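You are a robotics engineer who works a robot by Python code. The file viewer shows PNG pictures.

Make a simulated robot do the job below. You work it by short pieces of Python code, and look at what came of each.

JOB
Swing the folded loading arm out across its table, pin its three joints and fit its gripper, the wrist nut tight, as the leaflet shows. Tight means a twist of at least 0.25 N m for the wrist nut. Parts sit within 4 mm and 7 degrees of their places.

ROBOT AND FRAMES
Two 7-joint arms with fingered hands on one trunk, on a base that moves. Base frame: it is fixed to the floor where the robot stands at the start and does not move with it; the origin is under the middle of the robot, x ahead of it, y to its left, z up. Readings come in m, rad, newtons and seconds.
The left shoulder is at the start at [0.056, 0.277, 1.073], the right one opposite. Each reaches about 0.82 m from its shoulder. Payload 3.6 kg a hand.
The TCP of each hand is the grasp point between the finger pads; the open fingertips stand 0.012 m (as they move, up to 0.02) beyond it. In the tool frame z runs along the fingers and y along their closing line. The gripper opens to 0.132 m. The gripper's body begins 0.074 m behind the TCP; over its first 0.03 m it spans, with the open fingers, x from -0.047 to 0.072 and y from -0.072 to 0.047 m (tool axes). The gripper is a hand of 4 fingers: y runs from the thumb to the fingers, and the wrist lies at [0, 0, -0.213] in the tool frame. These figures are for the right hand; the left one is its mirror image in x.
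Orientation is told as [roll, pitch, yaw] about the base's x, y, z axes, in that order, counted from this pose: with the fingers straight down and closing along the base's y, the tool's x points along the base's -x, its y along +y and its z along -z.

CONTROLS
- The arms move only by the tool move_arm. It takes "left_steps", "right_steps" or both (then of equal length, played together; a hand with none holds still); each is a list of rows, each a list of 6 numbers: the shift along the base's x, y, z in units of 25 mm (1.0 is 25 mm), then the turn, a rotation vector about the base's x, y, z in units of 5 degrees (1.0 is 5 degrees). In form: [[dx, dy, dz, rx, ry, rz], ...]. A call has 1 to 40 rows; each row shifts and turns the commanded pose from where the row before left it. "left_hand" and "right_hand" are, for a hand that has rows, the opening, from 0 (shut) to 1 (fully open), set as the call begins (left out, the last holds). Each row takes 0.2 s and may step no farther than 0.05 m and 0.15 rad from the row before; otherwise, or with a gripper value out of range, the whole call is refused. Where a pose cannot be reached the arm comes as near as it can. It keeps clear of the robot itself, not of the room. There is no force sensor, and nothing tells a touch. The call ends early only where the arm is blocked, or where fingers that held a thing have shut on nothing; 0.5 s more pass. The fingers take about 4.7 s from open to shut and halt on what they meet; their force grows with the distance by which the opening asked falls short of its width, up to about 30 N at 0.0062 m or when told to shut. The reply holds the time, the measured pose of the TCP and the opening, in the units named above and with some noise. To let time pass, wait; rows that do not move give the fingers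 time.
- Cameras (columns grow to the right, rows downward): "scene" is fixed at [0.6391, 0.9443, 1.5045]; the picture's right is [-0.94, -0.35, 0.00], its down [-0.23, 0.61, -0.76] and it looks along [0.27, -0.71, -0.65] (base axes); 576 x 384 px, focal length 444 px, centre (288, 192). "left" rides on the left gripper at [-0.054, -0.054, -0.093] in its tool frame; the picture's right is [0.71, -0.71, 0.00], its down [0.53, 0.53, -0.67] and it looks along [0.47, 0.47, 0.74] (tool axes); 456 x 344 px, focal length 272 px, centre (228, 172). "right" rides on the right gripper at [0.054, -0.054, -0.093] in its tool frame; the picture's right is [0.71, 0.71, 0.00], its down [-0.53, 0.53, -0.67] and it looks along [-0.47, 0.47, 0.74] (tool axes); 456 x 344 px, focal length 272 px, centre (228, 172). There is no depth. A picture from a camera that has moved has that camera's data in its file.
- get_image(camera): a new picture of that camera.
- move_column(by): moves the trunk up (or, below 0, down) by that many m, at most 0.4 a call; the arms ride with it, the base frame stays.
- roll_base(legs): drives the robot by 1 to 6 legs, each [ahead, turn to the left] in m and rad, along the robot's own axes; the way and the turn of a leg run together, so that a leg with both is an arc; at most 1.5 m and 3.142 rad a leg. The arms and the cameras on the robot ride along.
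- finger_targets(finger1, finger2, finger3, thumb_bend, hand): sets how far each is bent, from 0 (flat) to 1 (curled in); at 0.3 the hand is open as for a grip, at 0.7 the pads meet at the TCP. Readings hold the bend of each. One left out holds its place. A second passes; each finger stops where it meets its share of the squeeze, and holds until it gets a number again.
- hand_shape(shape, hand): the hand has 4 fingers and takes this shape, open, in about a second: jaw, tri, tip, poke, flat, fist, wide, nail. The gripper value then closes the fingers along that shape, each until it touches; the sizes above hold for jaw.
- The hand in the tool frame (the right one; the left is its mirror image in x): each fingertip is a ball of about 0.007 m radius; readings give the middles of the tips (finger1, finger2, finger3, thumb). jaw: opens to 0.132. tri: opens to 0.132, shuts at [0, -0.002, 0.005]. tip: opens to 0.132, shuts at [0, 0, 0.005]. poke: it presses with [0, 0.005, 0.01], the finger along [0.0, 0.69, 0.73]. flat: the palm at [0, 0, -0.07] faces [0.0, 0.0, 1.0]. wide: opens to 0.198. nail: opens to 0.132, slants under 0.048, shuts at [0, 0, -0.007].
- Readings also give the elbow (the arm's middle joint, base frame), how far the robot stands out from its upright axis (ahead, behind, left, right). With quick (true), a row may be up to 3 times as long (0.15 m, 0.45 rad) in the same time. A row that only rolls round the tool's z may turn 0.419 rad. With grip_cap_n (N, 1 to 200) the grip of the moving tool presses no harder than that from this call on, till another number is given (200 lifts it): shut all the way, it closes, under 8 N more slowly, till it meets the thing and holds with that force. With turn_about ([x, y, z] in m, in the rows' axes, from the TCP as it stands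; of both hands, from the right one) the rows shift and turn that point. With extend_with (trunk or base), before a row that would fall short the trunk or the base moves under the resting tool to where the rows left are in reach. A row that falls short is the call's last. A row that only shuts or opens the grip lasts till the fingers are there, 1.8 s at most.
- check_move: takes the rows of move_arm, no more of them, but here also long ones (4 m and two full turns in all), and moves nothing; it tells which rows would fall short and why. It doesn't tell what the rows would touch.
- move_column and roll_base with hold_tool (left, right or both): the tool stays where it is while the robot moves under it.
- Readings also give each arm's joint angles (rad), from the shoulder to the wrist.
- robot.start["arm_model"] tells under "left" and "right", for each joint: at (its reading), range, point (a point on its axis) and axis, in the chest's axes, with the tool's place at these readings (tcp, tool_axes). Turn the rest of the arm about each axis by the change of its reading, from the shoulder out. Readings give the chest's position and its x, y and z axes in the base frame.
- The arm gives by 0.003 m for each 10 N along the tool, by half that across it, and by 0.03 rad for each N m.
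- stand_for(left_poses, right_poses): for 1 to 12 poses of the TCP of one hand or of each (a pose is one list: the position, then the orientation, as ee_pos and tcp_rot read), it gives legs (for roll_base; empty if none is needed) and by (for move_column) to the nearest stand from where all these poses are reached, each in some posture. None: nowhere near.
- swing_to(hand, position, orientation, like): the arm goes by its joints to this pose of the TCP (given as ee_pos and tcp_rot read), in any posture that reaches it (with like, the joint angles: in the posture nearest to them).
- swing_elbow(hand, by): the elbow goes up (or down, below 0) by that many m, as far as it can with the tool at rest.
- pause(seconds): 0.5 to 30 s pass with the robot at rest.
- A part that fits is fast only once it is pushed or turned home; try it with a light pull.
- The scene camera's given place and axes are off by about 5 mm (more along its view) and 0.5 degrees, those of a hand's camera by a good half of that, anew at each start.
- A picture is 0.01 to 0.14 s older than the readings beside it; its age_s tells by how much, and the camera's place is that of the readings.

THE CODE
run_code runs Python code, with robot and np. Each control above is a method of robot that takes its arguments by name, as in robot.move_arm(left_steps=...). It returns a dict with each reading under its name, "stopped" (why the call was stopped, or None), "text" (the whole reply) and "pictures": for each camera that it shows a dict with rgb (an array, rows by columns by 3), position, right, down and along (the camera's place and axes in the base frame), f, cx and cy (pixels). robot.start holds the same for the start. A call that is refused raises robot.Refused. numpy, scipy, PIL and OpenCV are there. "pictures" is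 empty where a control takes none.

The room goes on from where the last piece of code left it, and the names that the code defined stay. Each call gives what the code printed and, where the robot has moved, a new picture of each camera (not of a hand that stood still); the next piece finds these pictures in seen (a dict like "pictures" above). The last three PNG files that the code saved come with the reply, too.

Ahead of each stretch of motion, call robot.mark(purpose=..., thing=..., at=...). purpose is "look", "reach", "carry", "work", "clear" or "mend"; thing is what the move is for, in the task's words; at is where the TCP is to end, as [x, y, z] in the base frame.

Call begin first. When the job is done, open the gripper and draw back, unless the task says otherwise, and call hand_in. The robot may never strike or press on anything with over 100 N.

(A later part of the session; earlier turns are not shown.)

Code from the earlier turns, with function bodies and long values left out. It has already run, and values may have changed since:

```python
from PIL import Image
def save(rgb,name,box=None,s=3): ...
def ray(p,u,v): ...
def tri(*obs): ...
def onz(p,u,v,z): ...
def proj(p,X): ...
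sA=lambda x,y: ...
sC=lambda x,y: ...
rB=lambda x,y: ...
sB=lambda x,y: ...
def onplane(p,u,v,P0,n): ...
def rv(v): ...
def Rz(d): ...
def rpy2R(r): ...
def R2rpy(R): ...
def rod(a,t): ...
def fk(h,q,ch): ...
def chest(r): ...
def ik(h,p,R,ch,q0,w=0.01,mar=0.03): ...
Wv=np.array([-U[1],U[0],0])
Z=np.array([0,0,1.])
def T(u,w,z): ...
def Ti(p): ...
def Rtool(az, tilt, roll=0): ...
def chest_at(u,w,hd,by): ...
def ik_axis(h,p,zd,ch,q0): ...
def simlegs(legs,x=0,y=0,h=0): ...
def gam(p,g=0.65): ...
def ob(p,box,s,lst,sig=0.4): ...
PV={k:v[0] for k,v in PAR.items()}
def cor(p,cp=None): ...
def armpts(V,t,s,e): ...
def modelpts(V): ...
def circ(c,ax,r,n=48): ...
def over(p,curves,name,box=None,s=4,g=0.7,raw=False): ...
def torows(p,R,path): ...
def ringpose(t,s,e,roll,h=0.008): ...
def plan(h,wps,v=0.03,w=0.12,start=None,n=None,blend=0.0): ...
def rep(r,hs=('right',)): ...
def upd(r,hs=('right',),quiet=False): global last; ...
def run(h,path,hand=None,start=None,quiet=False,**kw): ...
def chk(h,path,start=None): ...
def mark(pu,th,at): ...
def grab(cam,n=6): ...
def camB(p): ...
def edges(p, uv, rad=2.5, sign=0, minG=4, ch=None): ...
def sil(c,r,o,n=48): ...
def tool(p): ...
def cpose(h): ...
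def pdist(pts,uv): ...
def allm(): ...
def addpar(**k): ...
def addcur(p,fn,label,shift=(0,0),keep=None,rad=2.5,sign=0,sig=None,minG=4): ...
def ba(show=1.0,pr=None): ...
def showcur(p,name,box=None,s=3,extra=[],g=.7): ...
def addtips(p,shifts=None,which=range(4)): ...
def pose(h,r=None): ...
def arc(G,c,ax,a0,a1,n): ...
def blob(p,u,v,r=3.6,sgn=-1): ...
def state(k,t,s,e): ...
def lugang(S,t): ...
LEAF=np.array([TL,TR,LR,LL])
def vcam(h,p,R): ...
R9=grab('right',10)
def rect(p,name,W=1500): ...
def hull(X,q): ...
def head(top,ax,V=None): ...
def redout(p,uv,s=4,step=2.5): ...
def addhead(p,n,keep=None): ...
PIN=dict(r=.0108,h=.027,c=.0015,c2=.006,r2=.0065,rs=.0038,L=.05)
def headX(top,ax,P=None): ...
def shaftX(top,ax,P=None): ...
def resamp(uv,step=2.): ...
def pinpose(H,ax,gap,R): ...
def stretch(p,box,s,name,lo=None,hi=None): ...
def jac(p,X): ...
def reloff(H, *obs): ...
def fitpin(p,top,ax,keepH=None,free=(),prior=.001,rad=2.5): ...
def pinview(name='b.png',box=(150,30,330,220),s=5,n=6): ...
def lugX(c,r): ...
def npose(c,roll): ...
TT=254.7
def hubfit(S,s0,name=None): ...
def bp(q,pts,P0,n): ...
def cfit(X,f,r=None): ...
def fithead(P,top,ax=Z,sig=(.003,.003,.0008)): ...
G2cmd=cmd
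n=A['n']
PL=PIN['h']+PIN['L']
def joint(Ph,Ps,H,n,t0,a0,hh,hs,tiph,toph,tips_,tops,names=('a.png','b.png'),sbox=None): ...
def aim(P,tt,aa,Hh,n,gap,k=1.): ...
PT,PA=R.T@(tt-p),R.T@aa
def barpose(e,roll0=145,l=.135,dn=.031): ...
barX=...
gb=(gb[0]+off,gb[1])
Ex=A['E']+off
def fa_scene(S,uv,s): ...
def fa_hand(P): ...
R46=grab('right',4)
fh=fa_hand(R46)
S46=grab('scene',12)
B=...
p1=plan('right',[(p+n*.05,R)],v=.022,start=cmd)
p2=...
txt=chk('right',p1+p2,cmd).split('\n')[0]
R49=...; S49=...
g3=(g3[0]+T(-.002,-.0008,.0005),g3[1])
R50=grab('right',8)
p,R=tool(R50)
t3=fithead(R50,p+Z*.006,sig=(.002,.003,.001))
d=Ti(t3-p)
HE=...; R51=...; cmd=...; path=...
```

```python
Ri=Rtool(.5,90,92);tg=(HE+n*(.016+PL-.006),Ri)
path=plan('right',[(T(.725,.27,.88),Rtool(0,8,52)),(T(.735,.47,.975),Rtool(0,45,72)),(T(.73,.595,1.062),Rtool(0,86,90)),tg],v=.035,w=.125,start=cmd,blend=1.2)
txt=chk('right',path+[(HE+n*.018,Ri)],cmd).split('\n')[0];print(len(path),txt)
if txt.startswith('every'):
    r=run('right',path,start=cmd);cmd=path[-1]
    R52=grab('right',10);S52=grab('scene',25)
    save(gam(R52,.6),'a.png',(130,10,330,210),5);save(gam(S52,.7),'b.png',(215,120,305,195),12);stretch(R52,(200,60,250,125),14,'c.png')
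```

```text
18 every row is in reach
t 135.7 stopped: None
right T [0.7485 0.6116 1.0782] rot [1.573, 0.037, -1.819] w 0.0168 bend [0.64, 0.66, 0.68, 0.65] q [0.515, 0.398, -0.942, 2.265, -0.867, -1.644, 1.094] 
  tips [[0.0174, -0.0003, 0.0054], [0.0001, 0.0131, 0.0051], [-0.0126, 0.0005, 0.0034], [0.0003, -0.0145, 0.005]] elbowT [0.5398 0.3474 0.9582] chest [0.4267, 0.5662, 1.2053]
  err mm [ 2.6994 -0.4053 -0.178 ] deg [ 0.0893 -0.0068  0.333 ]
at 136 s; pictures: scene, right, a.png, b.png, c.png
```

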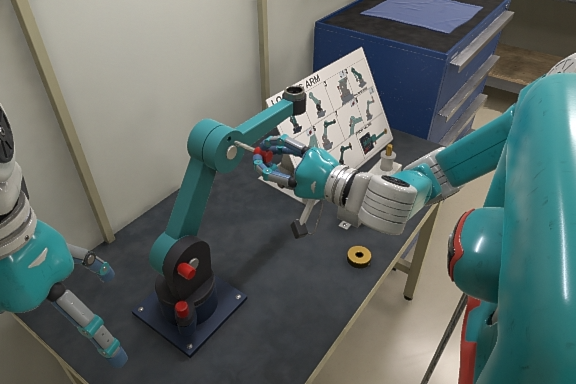

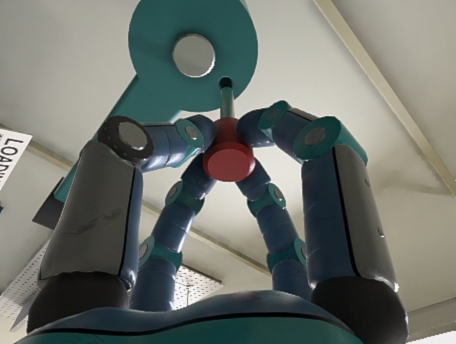

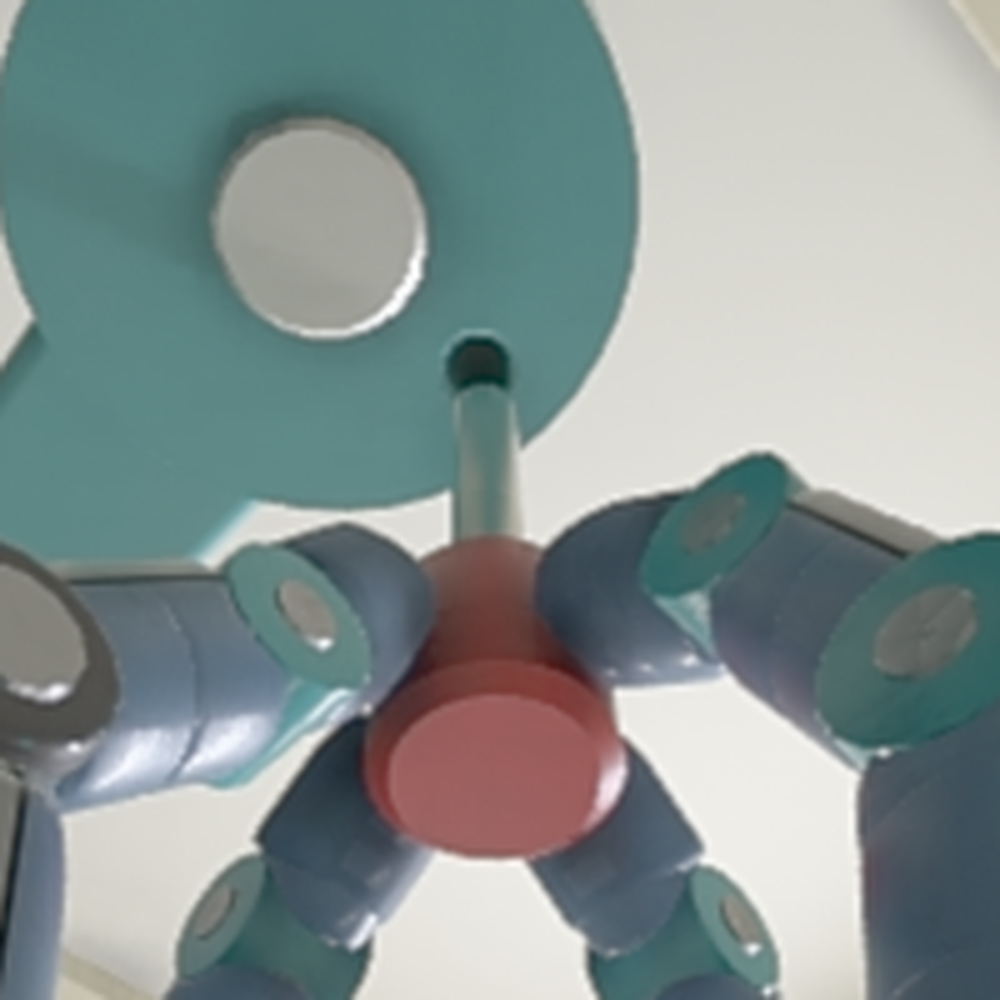

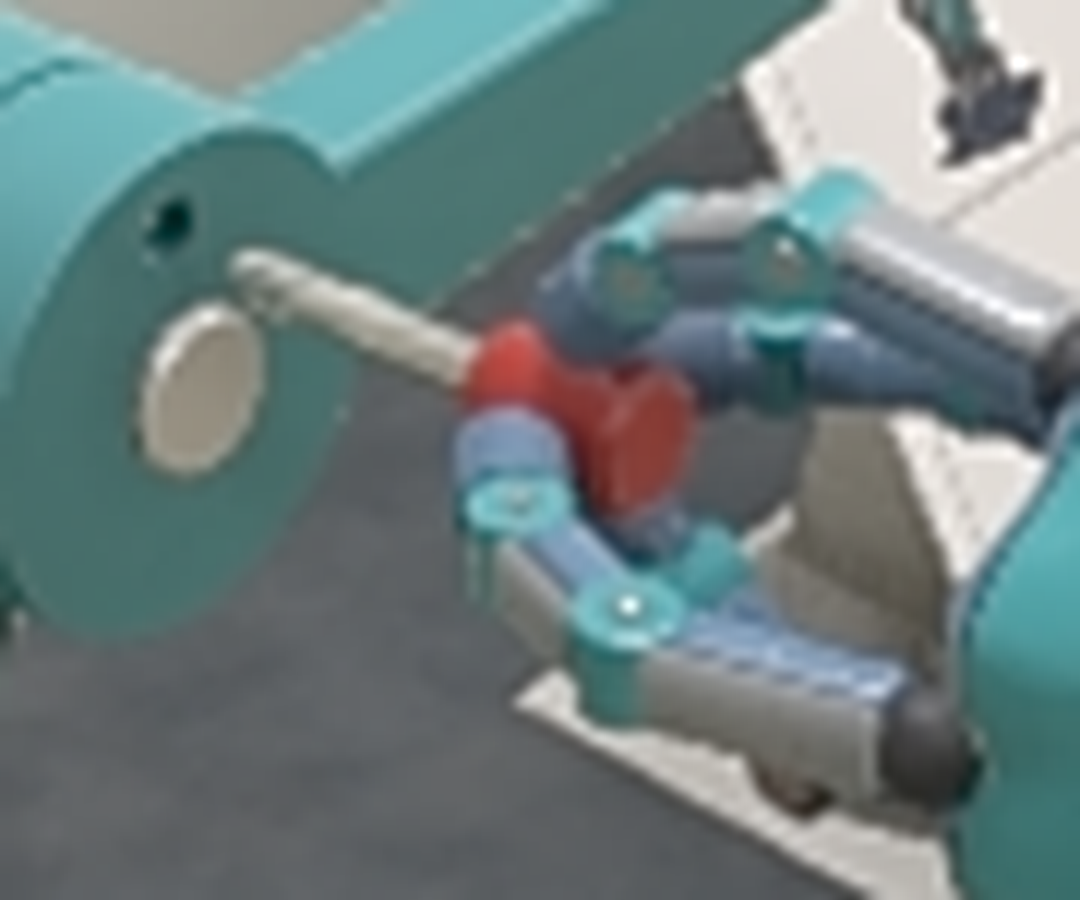

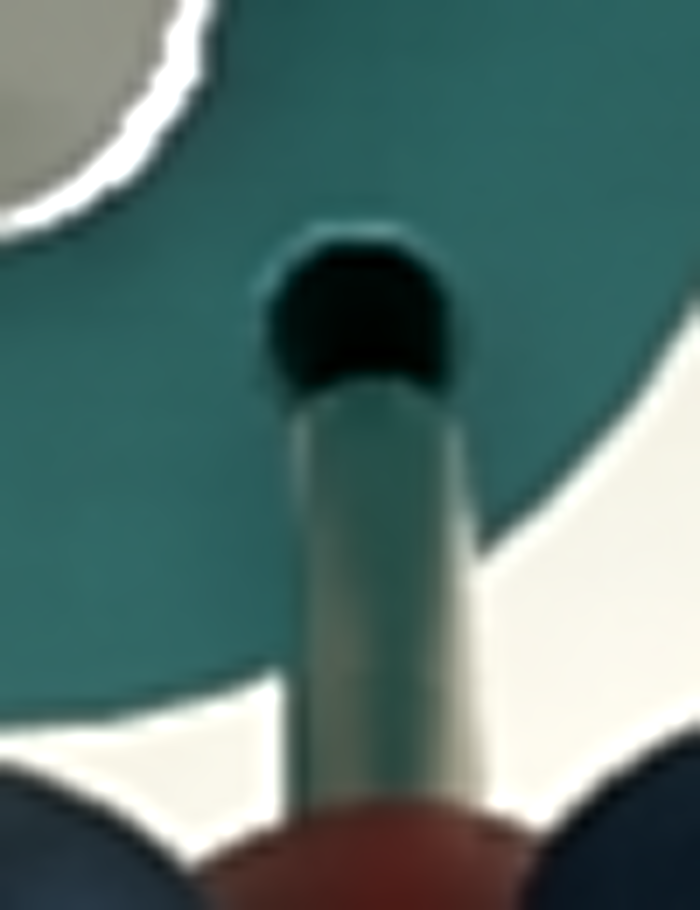

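```python
p,R=tool(R52);hs3=(215+169/12,120+223/12)
tt,aa,Hh=joint(R52,S52,HE,n,p+R@PT,R@PA,(200+360/14,60+333/14),hs3,(200+377/14,60+440/14),(130+495/5,10+774/5),(215+250/12,120+272/12),(215+653/12,120+441/12))
PT,PA=R.T@(tt-p),R.T@aa;print(PT,PA)
tg=aim(R52,tt,aa,Hh,n,.004,.9);print(Ti(tg[0]-cmd[0]))
path=plan('right',[tg],v=.005,start=cmd);r=run('right',path,start=cmd);cmd=path[-1]
R53=grab('right',12);S53=grab('scene',25)
stretch(R53,(200,60,250,125),14,'a.png',0,130);save(gam(S53,.7),'b.png',(215,120,305,195),12)
```

```text
res [ 0.2 -0.6 -0.2  0.7 -0.   0.3 -0.8 -1.4 -1.1  0.8 -0.6 -0.5  0.5] cam off [-3.8627  1.432  -1.7257] scene off [-0.0496 -0.165 ]
tip-hole mm [-15.3418   1.3144  -0.2538] axis err deg [0.0003 0.0507 0.628 ]
[ 0.0012  0.0015 -0.0042] [ 0.0307 -0.0019 -0.9995]
[ 0.0113 -0.002   0.0003]
t 137.2 stopped: None
right T [0.7574 0.6091 1.0797] rot [1.571, 0.038, -1.811] w 0.0168 bend [0.64, 0.66, 0.68, 0.65] q [0.518, 0.419, -0.913, 2.257, -0.831, -1.611, 1.105] 
  tips [[0.0174, -0.0003, 0.0054], [0.0001, 0.0131, 0.0051], [-0.0126, 0.0005, 0.0034], [0.0003, -0.0145, 0.005]] elbowT [0.5419 0.3421 0.9593] chest [0.4268, 0.5663, 1.2053]
  err mm [ 0.5931 -1.5688 -0.2203] deg [0.2171 0.0786 0.161 ]
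at 137 s; pictures: scene, right, a.png, b.png
```

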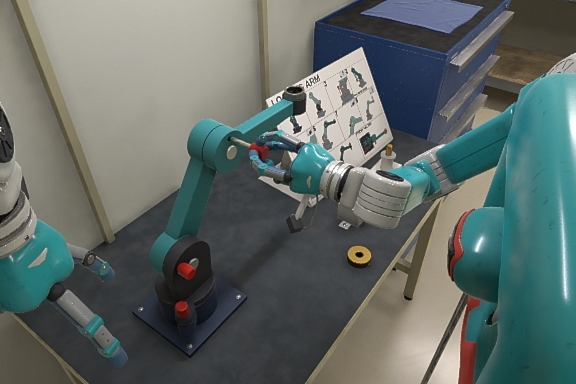

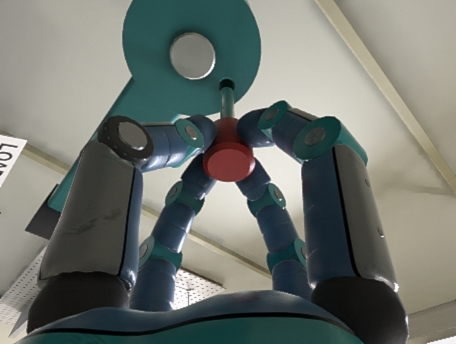

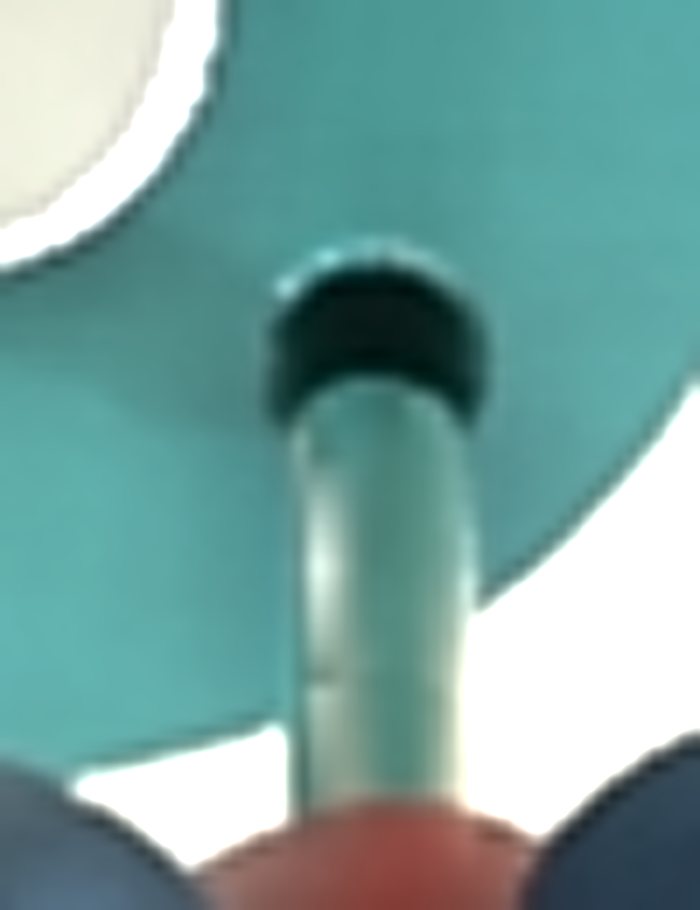

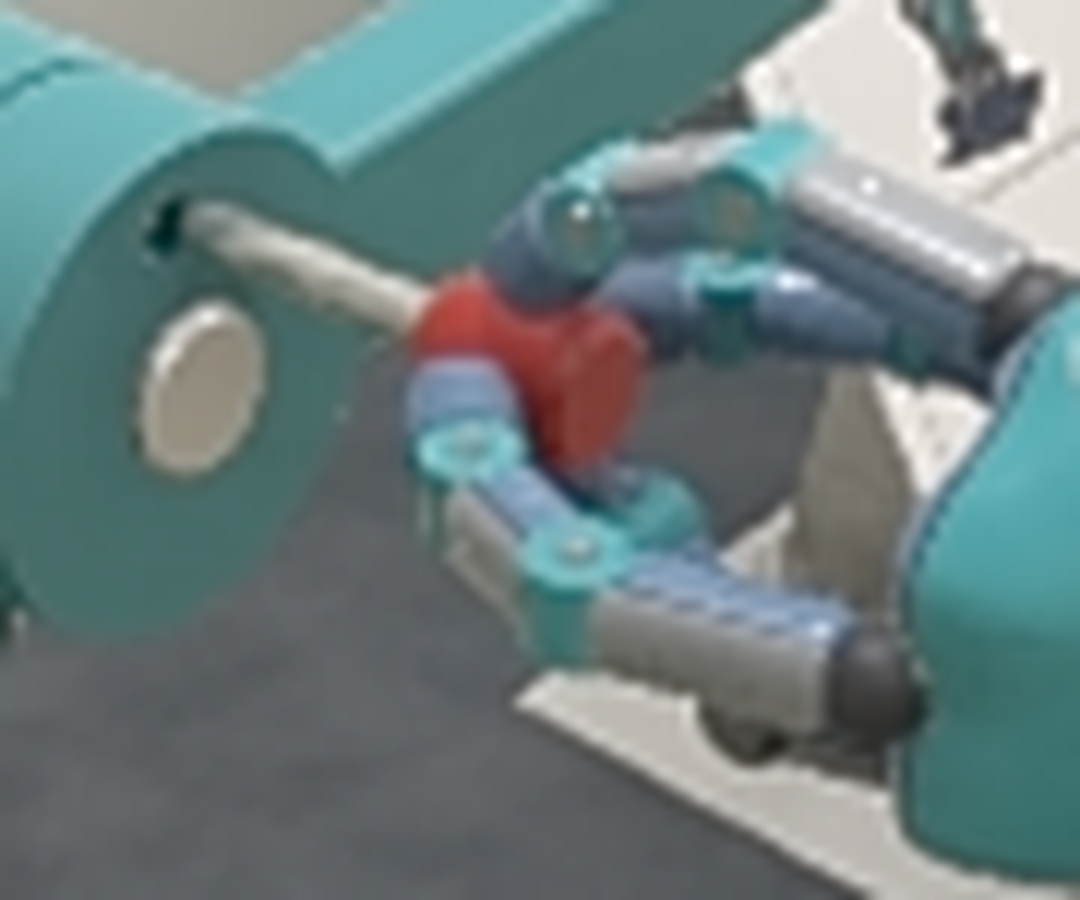

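```python
p,R=tool(R53)
tt,aa,Hh=joint(R53,S53,HE,n,p+R@PT,R@PA,(200+376/14,60+362/14),hs3,(200+377/14,60+440/14),(130+495/5,10+774/5),(215+200/12,120+223/12),(215+602/12,120+388/12))
tg=aim(R53,tt,aa,Hh,n,.001,0);d=tg[0]-cmd[0];d=(d@n)*n+(d-(d@n)*n)*.8;print(Ti(d));assert np.linalg.norm(d)<.006
tg=(cmd[0]+d,cmd[1]);path=[(cmd[0]+d*.6,cmd[1]),tg]
r=run('right',path,start=cmd);cmd=path[-1]
R54=grab('right',12);S54=grab('scene',25)
stretch(R54,(200,60,250,125),14,'a.png',0,130);save(gam(S54,.7),'b.png',(215,120,305,195),12)
```

```text
res [ 0.1 -0.3 -0.1  0.3 -0.   0.2 -0.5 -0.7 -0.8  0.7 -0.1 -0.2  0.1] cam off [-2.7039  1.3238 -0.2735] scene off [-0.0496 -0.165 ]
tip-hole mm [-4.0296 -1.5713  1.4353] axis err deg [-0.002  -0.3852 -0.0928]
[ 0.003   0.0013 -0.0011]
t 138.1 stopped: None
right T [0.7599 0.6112 1.0757] rot [1.571, 0.036, -1.811] w 0.0168 bend [0.64, 0.66, 0.68, 0.65] q [0.52, 0.414, -0.911, 2.241, -0.833, -1.602, 1.112] 
  tips [[0.0174, -0.0003, 0.0054], [0.0001, 0.0131, 0.0051], [-0.0126, 0.0005, 0.0034], [0.0003, -0.0145, 0.005]] elbowT [0.5446 0.3415 0.9597] chest [0.4268, 0.5664, 1.2053]
  err mm [ 1.8486 -0.1254 -0.3298] deg [ 0.1538 -0.0329  0.1757]
at 138 s; pictures: scene, right, a.png, b.png
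```

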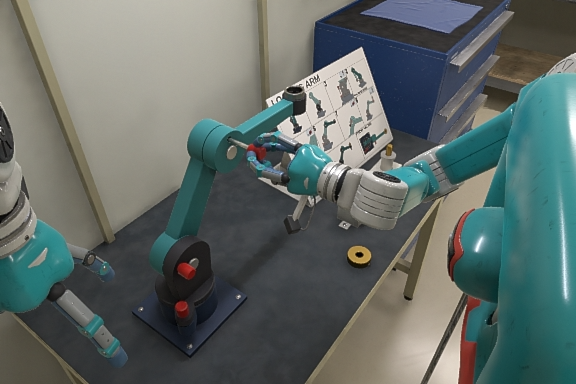

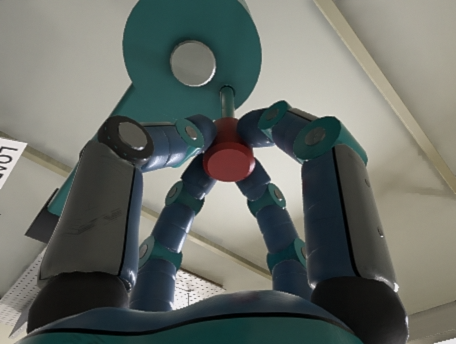

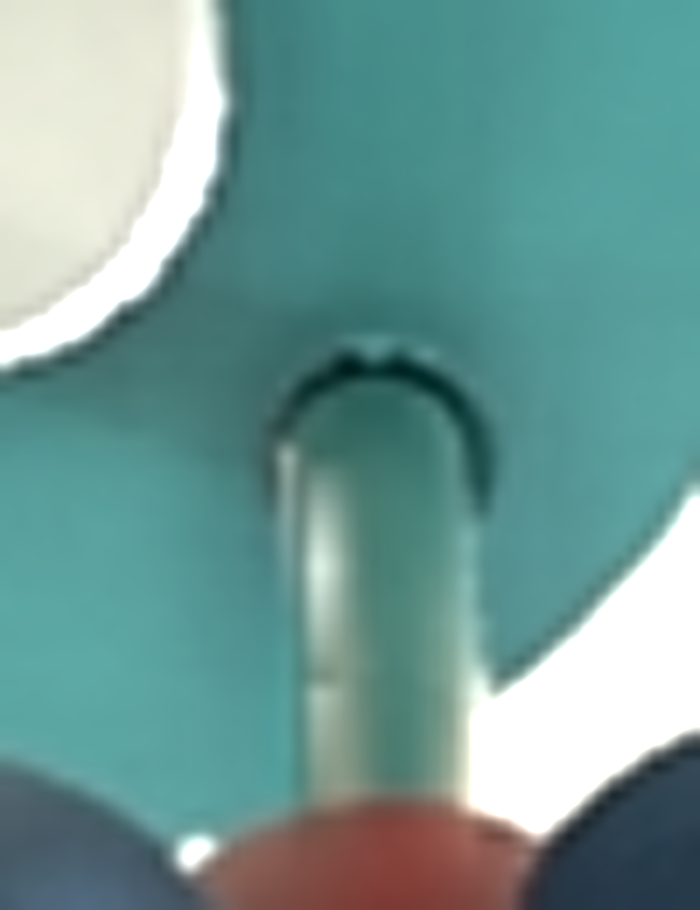

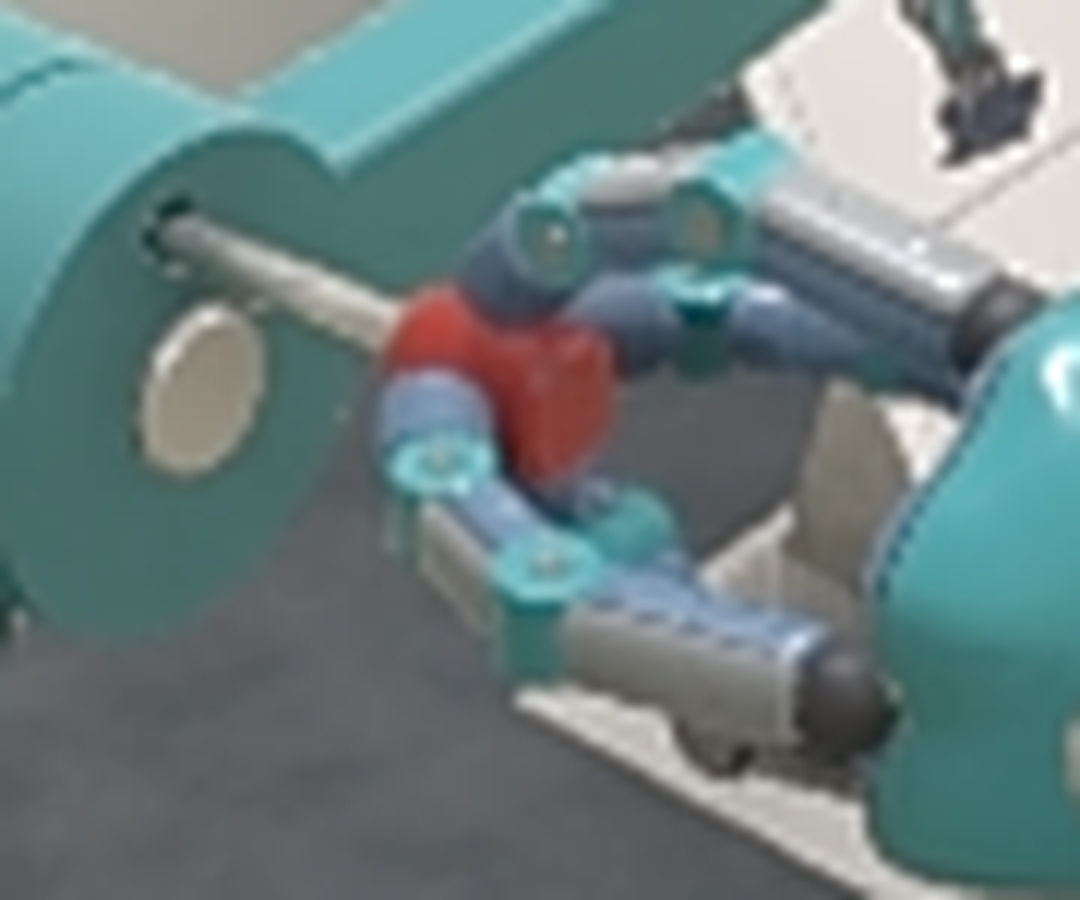

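```python
ent=cmd;mark('work','pin (elbow)',ent[0]-n*.046)
path=[(ent[0]-n*z,ent[1]) for z in (.003,.007,.012,.018,.023,.027,.030,.033,.037)]
r=run('right',path,start=cmd);cmd=path[-1]
R55=pinview('b.png',(130,10,330,210))
```

```text
t 140.4 stopped: None
right T [0.798  0.6112 1.0767] rot [1.569, 0.04, -1.811] w 0.0169 bend [0.64, 0.66, 0.68, 0.65] q [0.562, 0.443, -0.85, 2.154, -0.752, -1.527, 1.154] 
  tips [[0.0174, -0.0003, 0.0054], [-0.0002, 0.0131, 0.0042], [-0.0126, 0.0005, 0.0034], [0.0003, -0.0145, 0.005]] elbowT [0.5551 0.3379 0.9732] chest [0.4268, 0.5663, 1.2046]
  err mm [ 0.6804 -1.4066 -0.123 ] deg [ 0.2803 -0.1719  0.0859]
at 140 s; pictures: scene, right, b.png
```

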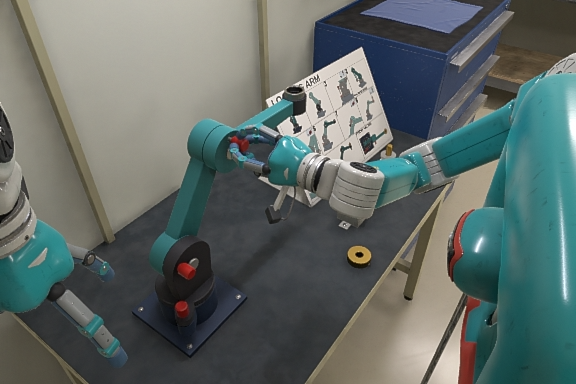

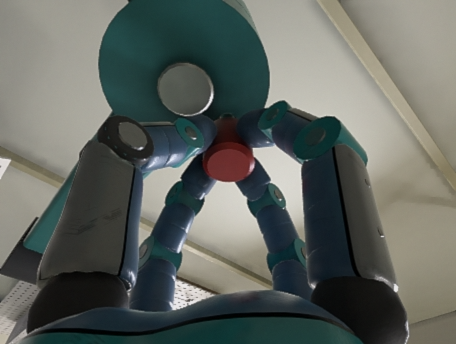

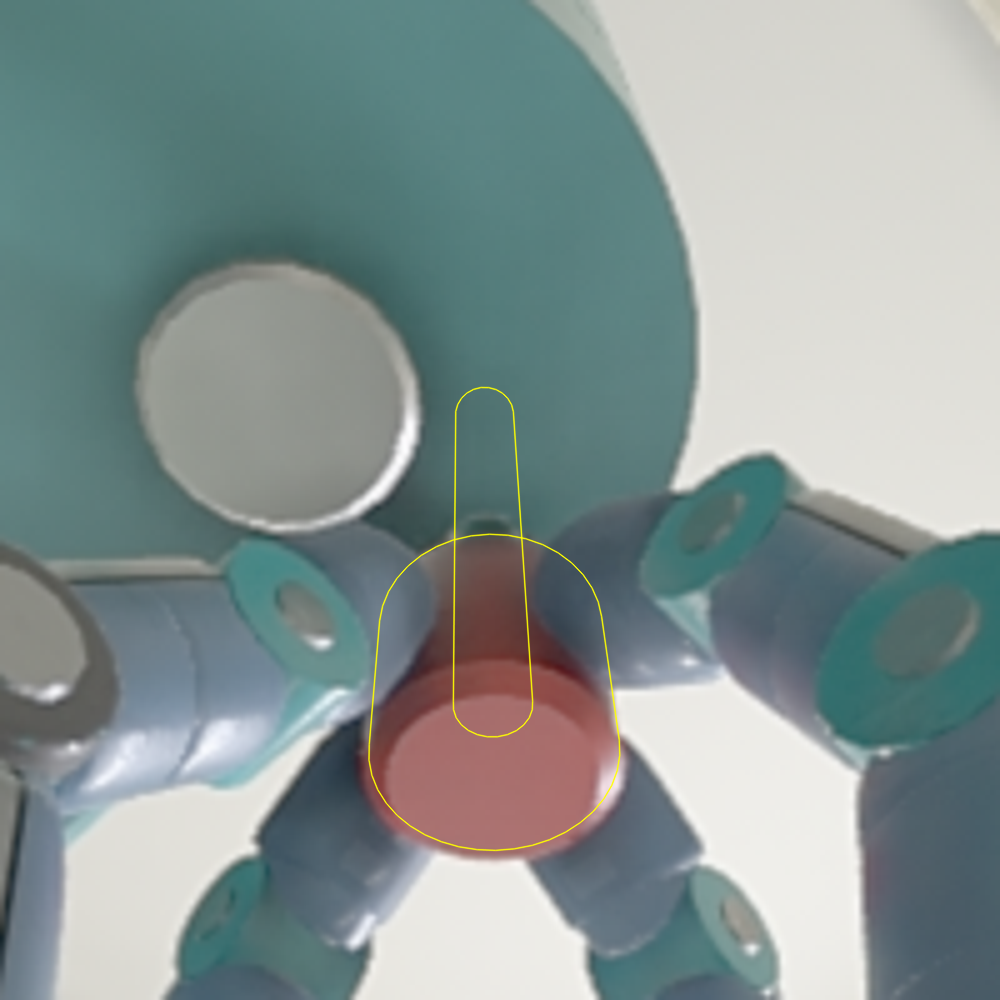

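```python
path=[(ent[0]-n*z,ent[1]) for z in (.041,.044,.0465,.0485)]
r=run('right',path,start=cmd);cmd=path[-1]
R56=pinview('b.png',(130,10,330,210));S56=grab('scene',15)
over(S56,[hull(headX(HE+n*PIN['h'],n),cor(S56))],'a.png',(215,120,265,165),16,.7);
p,R=tool(R56);c=p+R@(PT-PA*PIN['h'])-Z*PV['re']
over(R56,[circ(c,n,.04)],'c.png',(60,0,300,200),4,.6);
```

```text
t 141.7 stopped: None
right T [0.8068 0.6117 1.0771] rot [1.571, 0.039, -1.807] w 0.0169 bend [0.64, 0.66, 0.67, 0.65] q [0.569, 0.449, -0.834, 2.128, -0.737, -1.499, 1.166] 
  tips [[0.0174, -0.0003, 0.0054], [0.0003, 0.0145, 0.0038], [-0.0126, 0.0005, 0.0034], [0.0003, -0.0145, 0.005]] elbowT [0.5574 0.338  0.9715] chest [0.4261, 0.5665, 1.2046]
  err mm [-1.7272 -0.1979 -1.0572] deg [ 0.2276 -0.1201  0.1773]
at 142 s; pictures: scene, right, b.png, a.png, c.png
```

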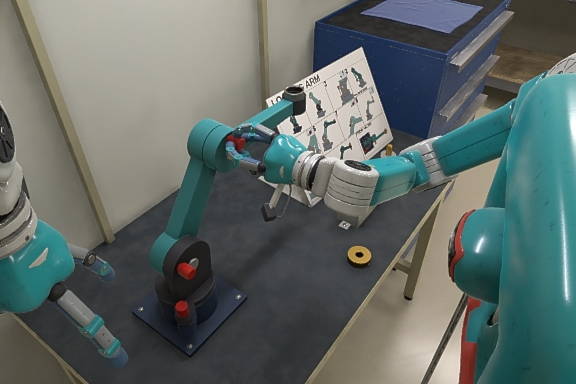

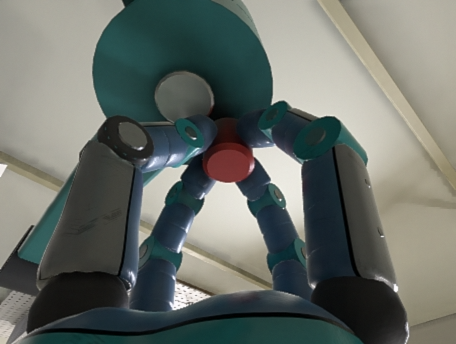

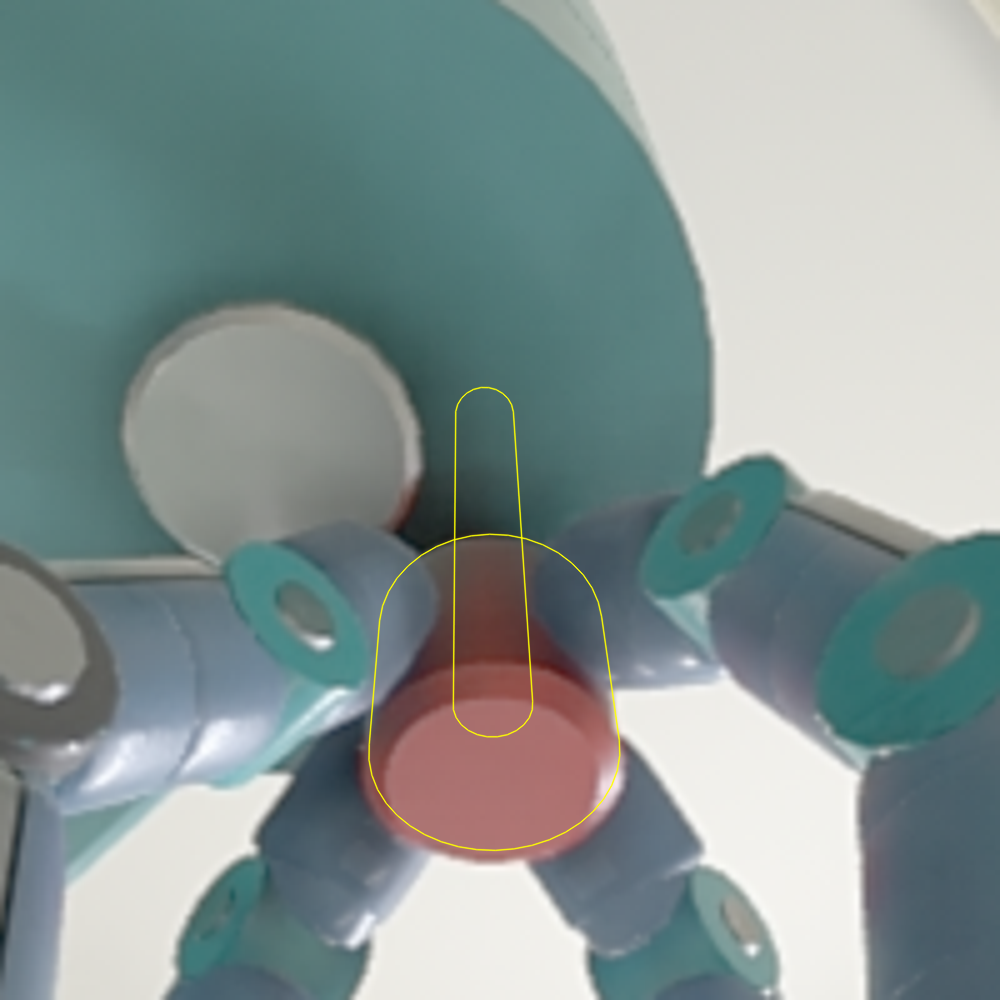

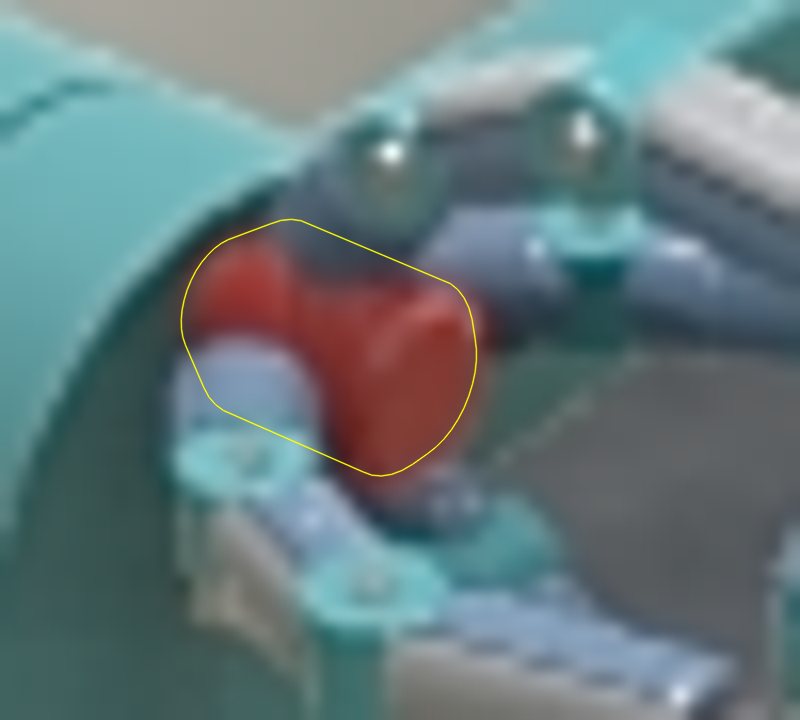

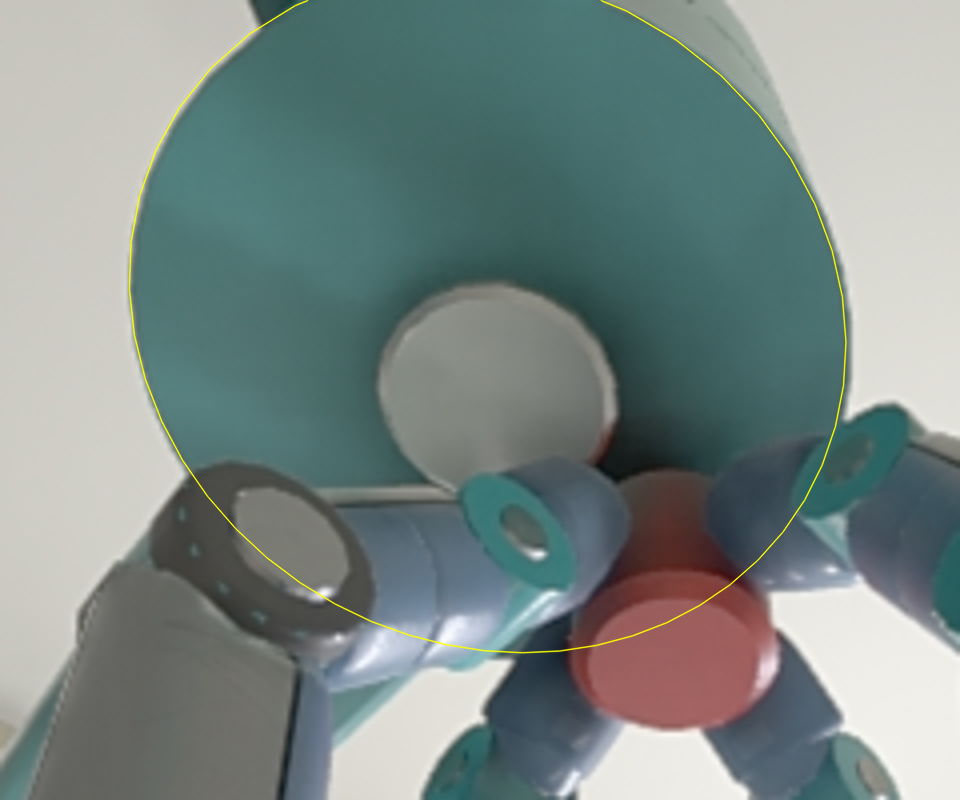

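```python
def lp(x,y): return LEAF[0]+(LEAF[1]-LEAF[0])*x/1500+(LEAF[3]-LEAF[0])*y/1079
Gc=T(.7225,.1265,0)
key=np.array([lp(800,850),lp(1395,530),lp(1430,460),Gc+Z*.834])
for tp,a in [((.72,.15,.92),(0,12,72)),((.72,.14,.91),(0,15,70)),((.725,.135,.90),(0,12,68))]:
    print(proj(vcam('right',T(*tp),Rtool(*a)),key).round().tolist())
def gX(c,ax=Z): return [circ(c,ax,.007),circ(c-ax*.029,ax,.007),circ(c-ax*.029,ax,.021),circ(c-ax*.034,ax,.021),circ(c-ax*.0725,ax,.0158)]
Image.fromarray(np.hstack([over(R51,gX(Gc+T(.002,0,.834)),None,(55,35,175,165),5),over(R9,gX(Gc+Z*.834),None,(70,0,150,87),7.48)[:650],over(S49,gX(Gc+Z*.834),None,(372,138,404,178),16.25)])).save('a.png')
Image.fromarray(np.hstack([over(R51,[],None,(132,194,168,230),16,1)[::-1,::-1],over(R49,[],None,(128,202,164,238),16,1)[::-1,::-1]])).save('b.png')
```

```text
[[231.0, 130.0], [127.0, 241.0], [124.0, 258.0], [186.0, 76.0]]
[[234.0, 125.0], [124.0, 238.0], [121.0, 255.0], [196.0, 72.0]]
[[238.0, 135.0], [118.0, 249.0], [113.0, 267.0], [204.0, 76.0]]
at 142 s; pictures: a.png, b.png
```

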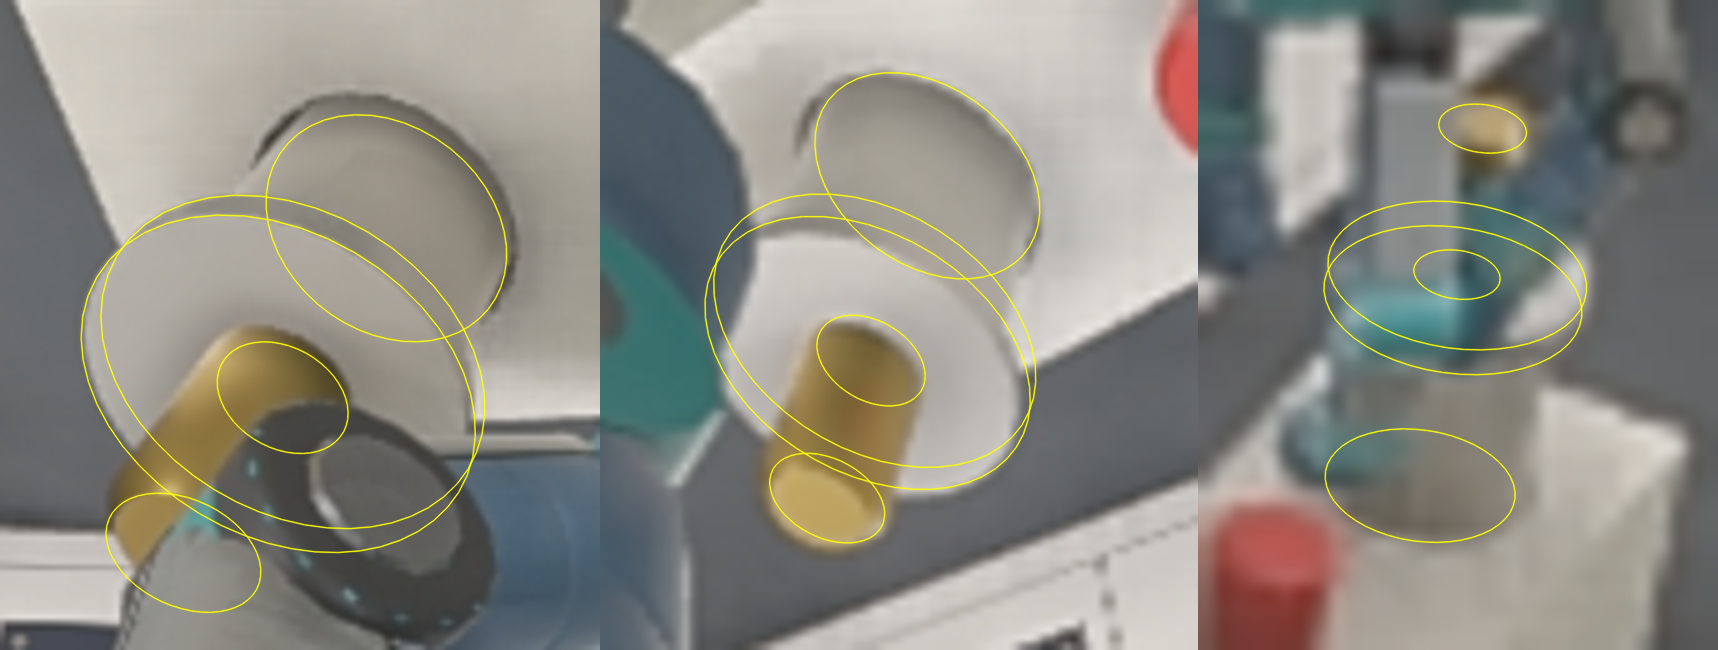

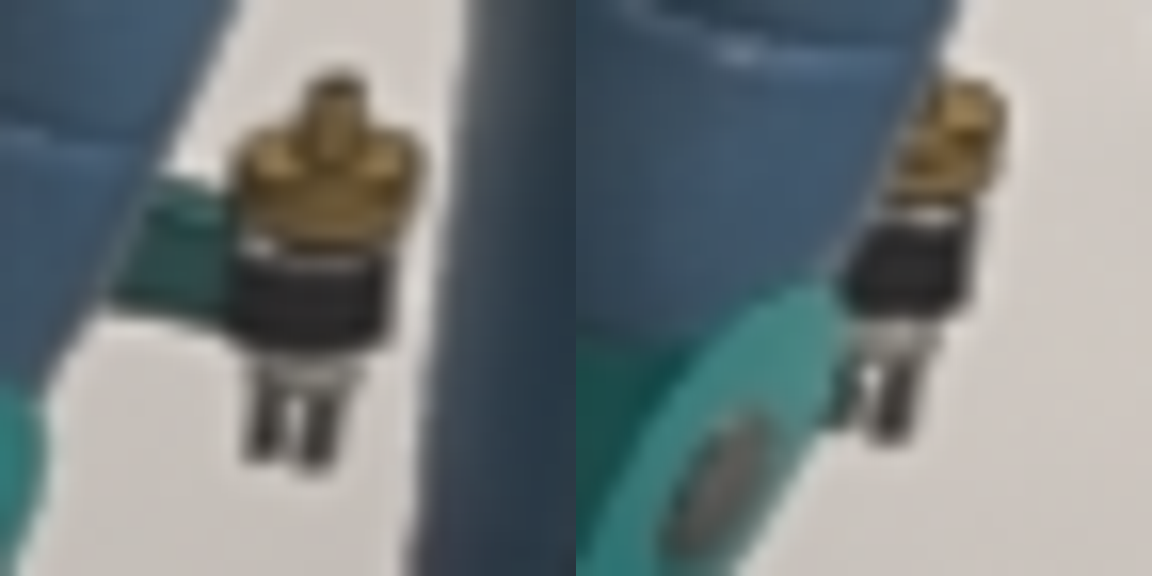

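```python
path=[(cmd[0]+n*z,cmd[1]) for z in (.0008,.0012,.0012,.0012)];c2=path[-1]
path+=plan('right',[(c2[0]+n*.042,c2[1])],v=.018,start=c2)
vw=(T(.72,.14,.915),Rtool(0,13,88))
print(proj(vcam('right',*vw),key).round().tolist())
p2=plan('right',[(T(.755,.53,1.03),Rtool(0,66,90)),(T(.735,.36,.965),Rtool(0,30,89)),vw],v=.035,w=.125,start=path[-1],blend=1.5)
RT=B['W']+Z*.03;Rg=Rtool(0,0,88);print(Ti(RT))
txt=chk('right',path+p2+[(Gc+Z*.826,Rg),(Gc+Z*.95,Rg),(T(.76,.3,1.2),Rg),(RT+Z*.125,Rg),(RT+Z*.025,Rg)],cmd).split('\n')[0];print(txt)
if txt.startswith('every'):
    mark('clear','pin (elbow)',path[-1][0])
    r=run('right',path,hand=.34,start=cmd,quiet=True);cmd=path[-1];R57=grab('right',6)
    mark('reach','gripper',Gc+Z*.826)
    r=run('right',p2,hand=.45,start=cmd);cmd=p2[-1]
    R58=grab('right',10);S58=grab('scene',15);rect(R58,'a.png',1400)
    over(R58,gX(Gc+Z*.834),'b.png',(130,0,330,160),5)
    over(S58,[hull(headX(HE+n*PIN['h'],n),cor(S58)),circ(RT,Z,.0202)],'c.png',(175,50,335,190),6,.7)
```

```text
[[261.0, 122.0], [185.0, 251.0], [186.0, 268.0], [196.0, 80.0]]
[0.8411 0.4017 1.0792]
every row is in reach
t 148.6 stopped: None
right T [0.7201 0.1382 0.9151] rot [0.225, -0.003, -1.803] w 0.0595 bend [0.52, 0.52, 0.52, 0.52] q [-0.175, 1.012, 0.431, 1.794, 1.035, -1.651, 0.117] 
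  tips [[0.0363, 0.0, 0.0054], [0.0003, 0.0364, 0.0056], [-0.0358, -0.0004, 0.0049], [0.0002, -0.0364, 0.0056]] elbowT [0.3926 0.1196 1.0537] chest [0.4273, 0.5671, 1.2058]
  err mm [ 0.7302 -2.7642 -1.0313] deg [ 0.2799  0.2384 -0.1476]
at 149 s; pictures: scene, right, a.png, b.png, c.png
```

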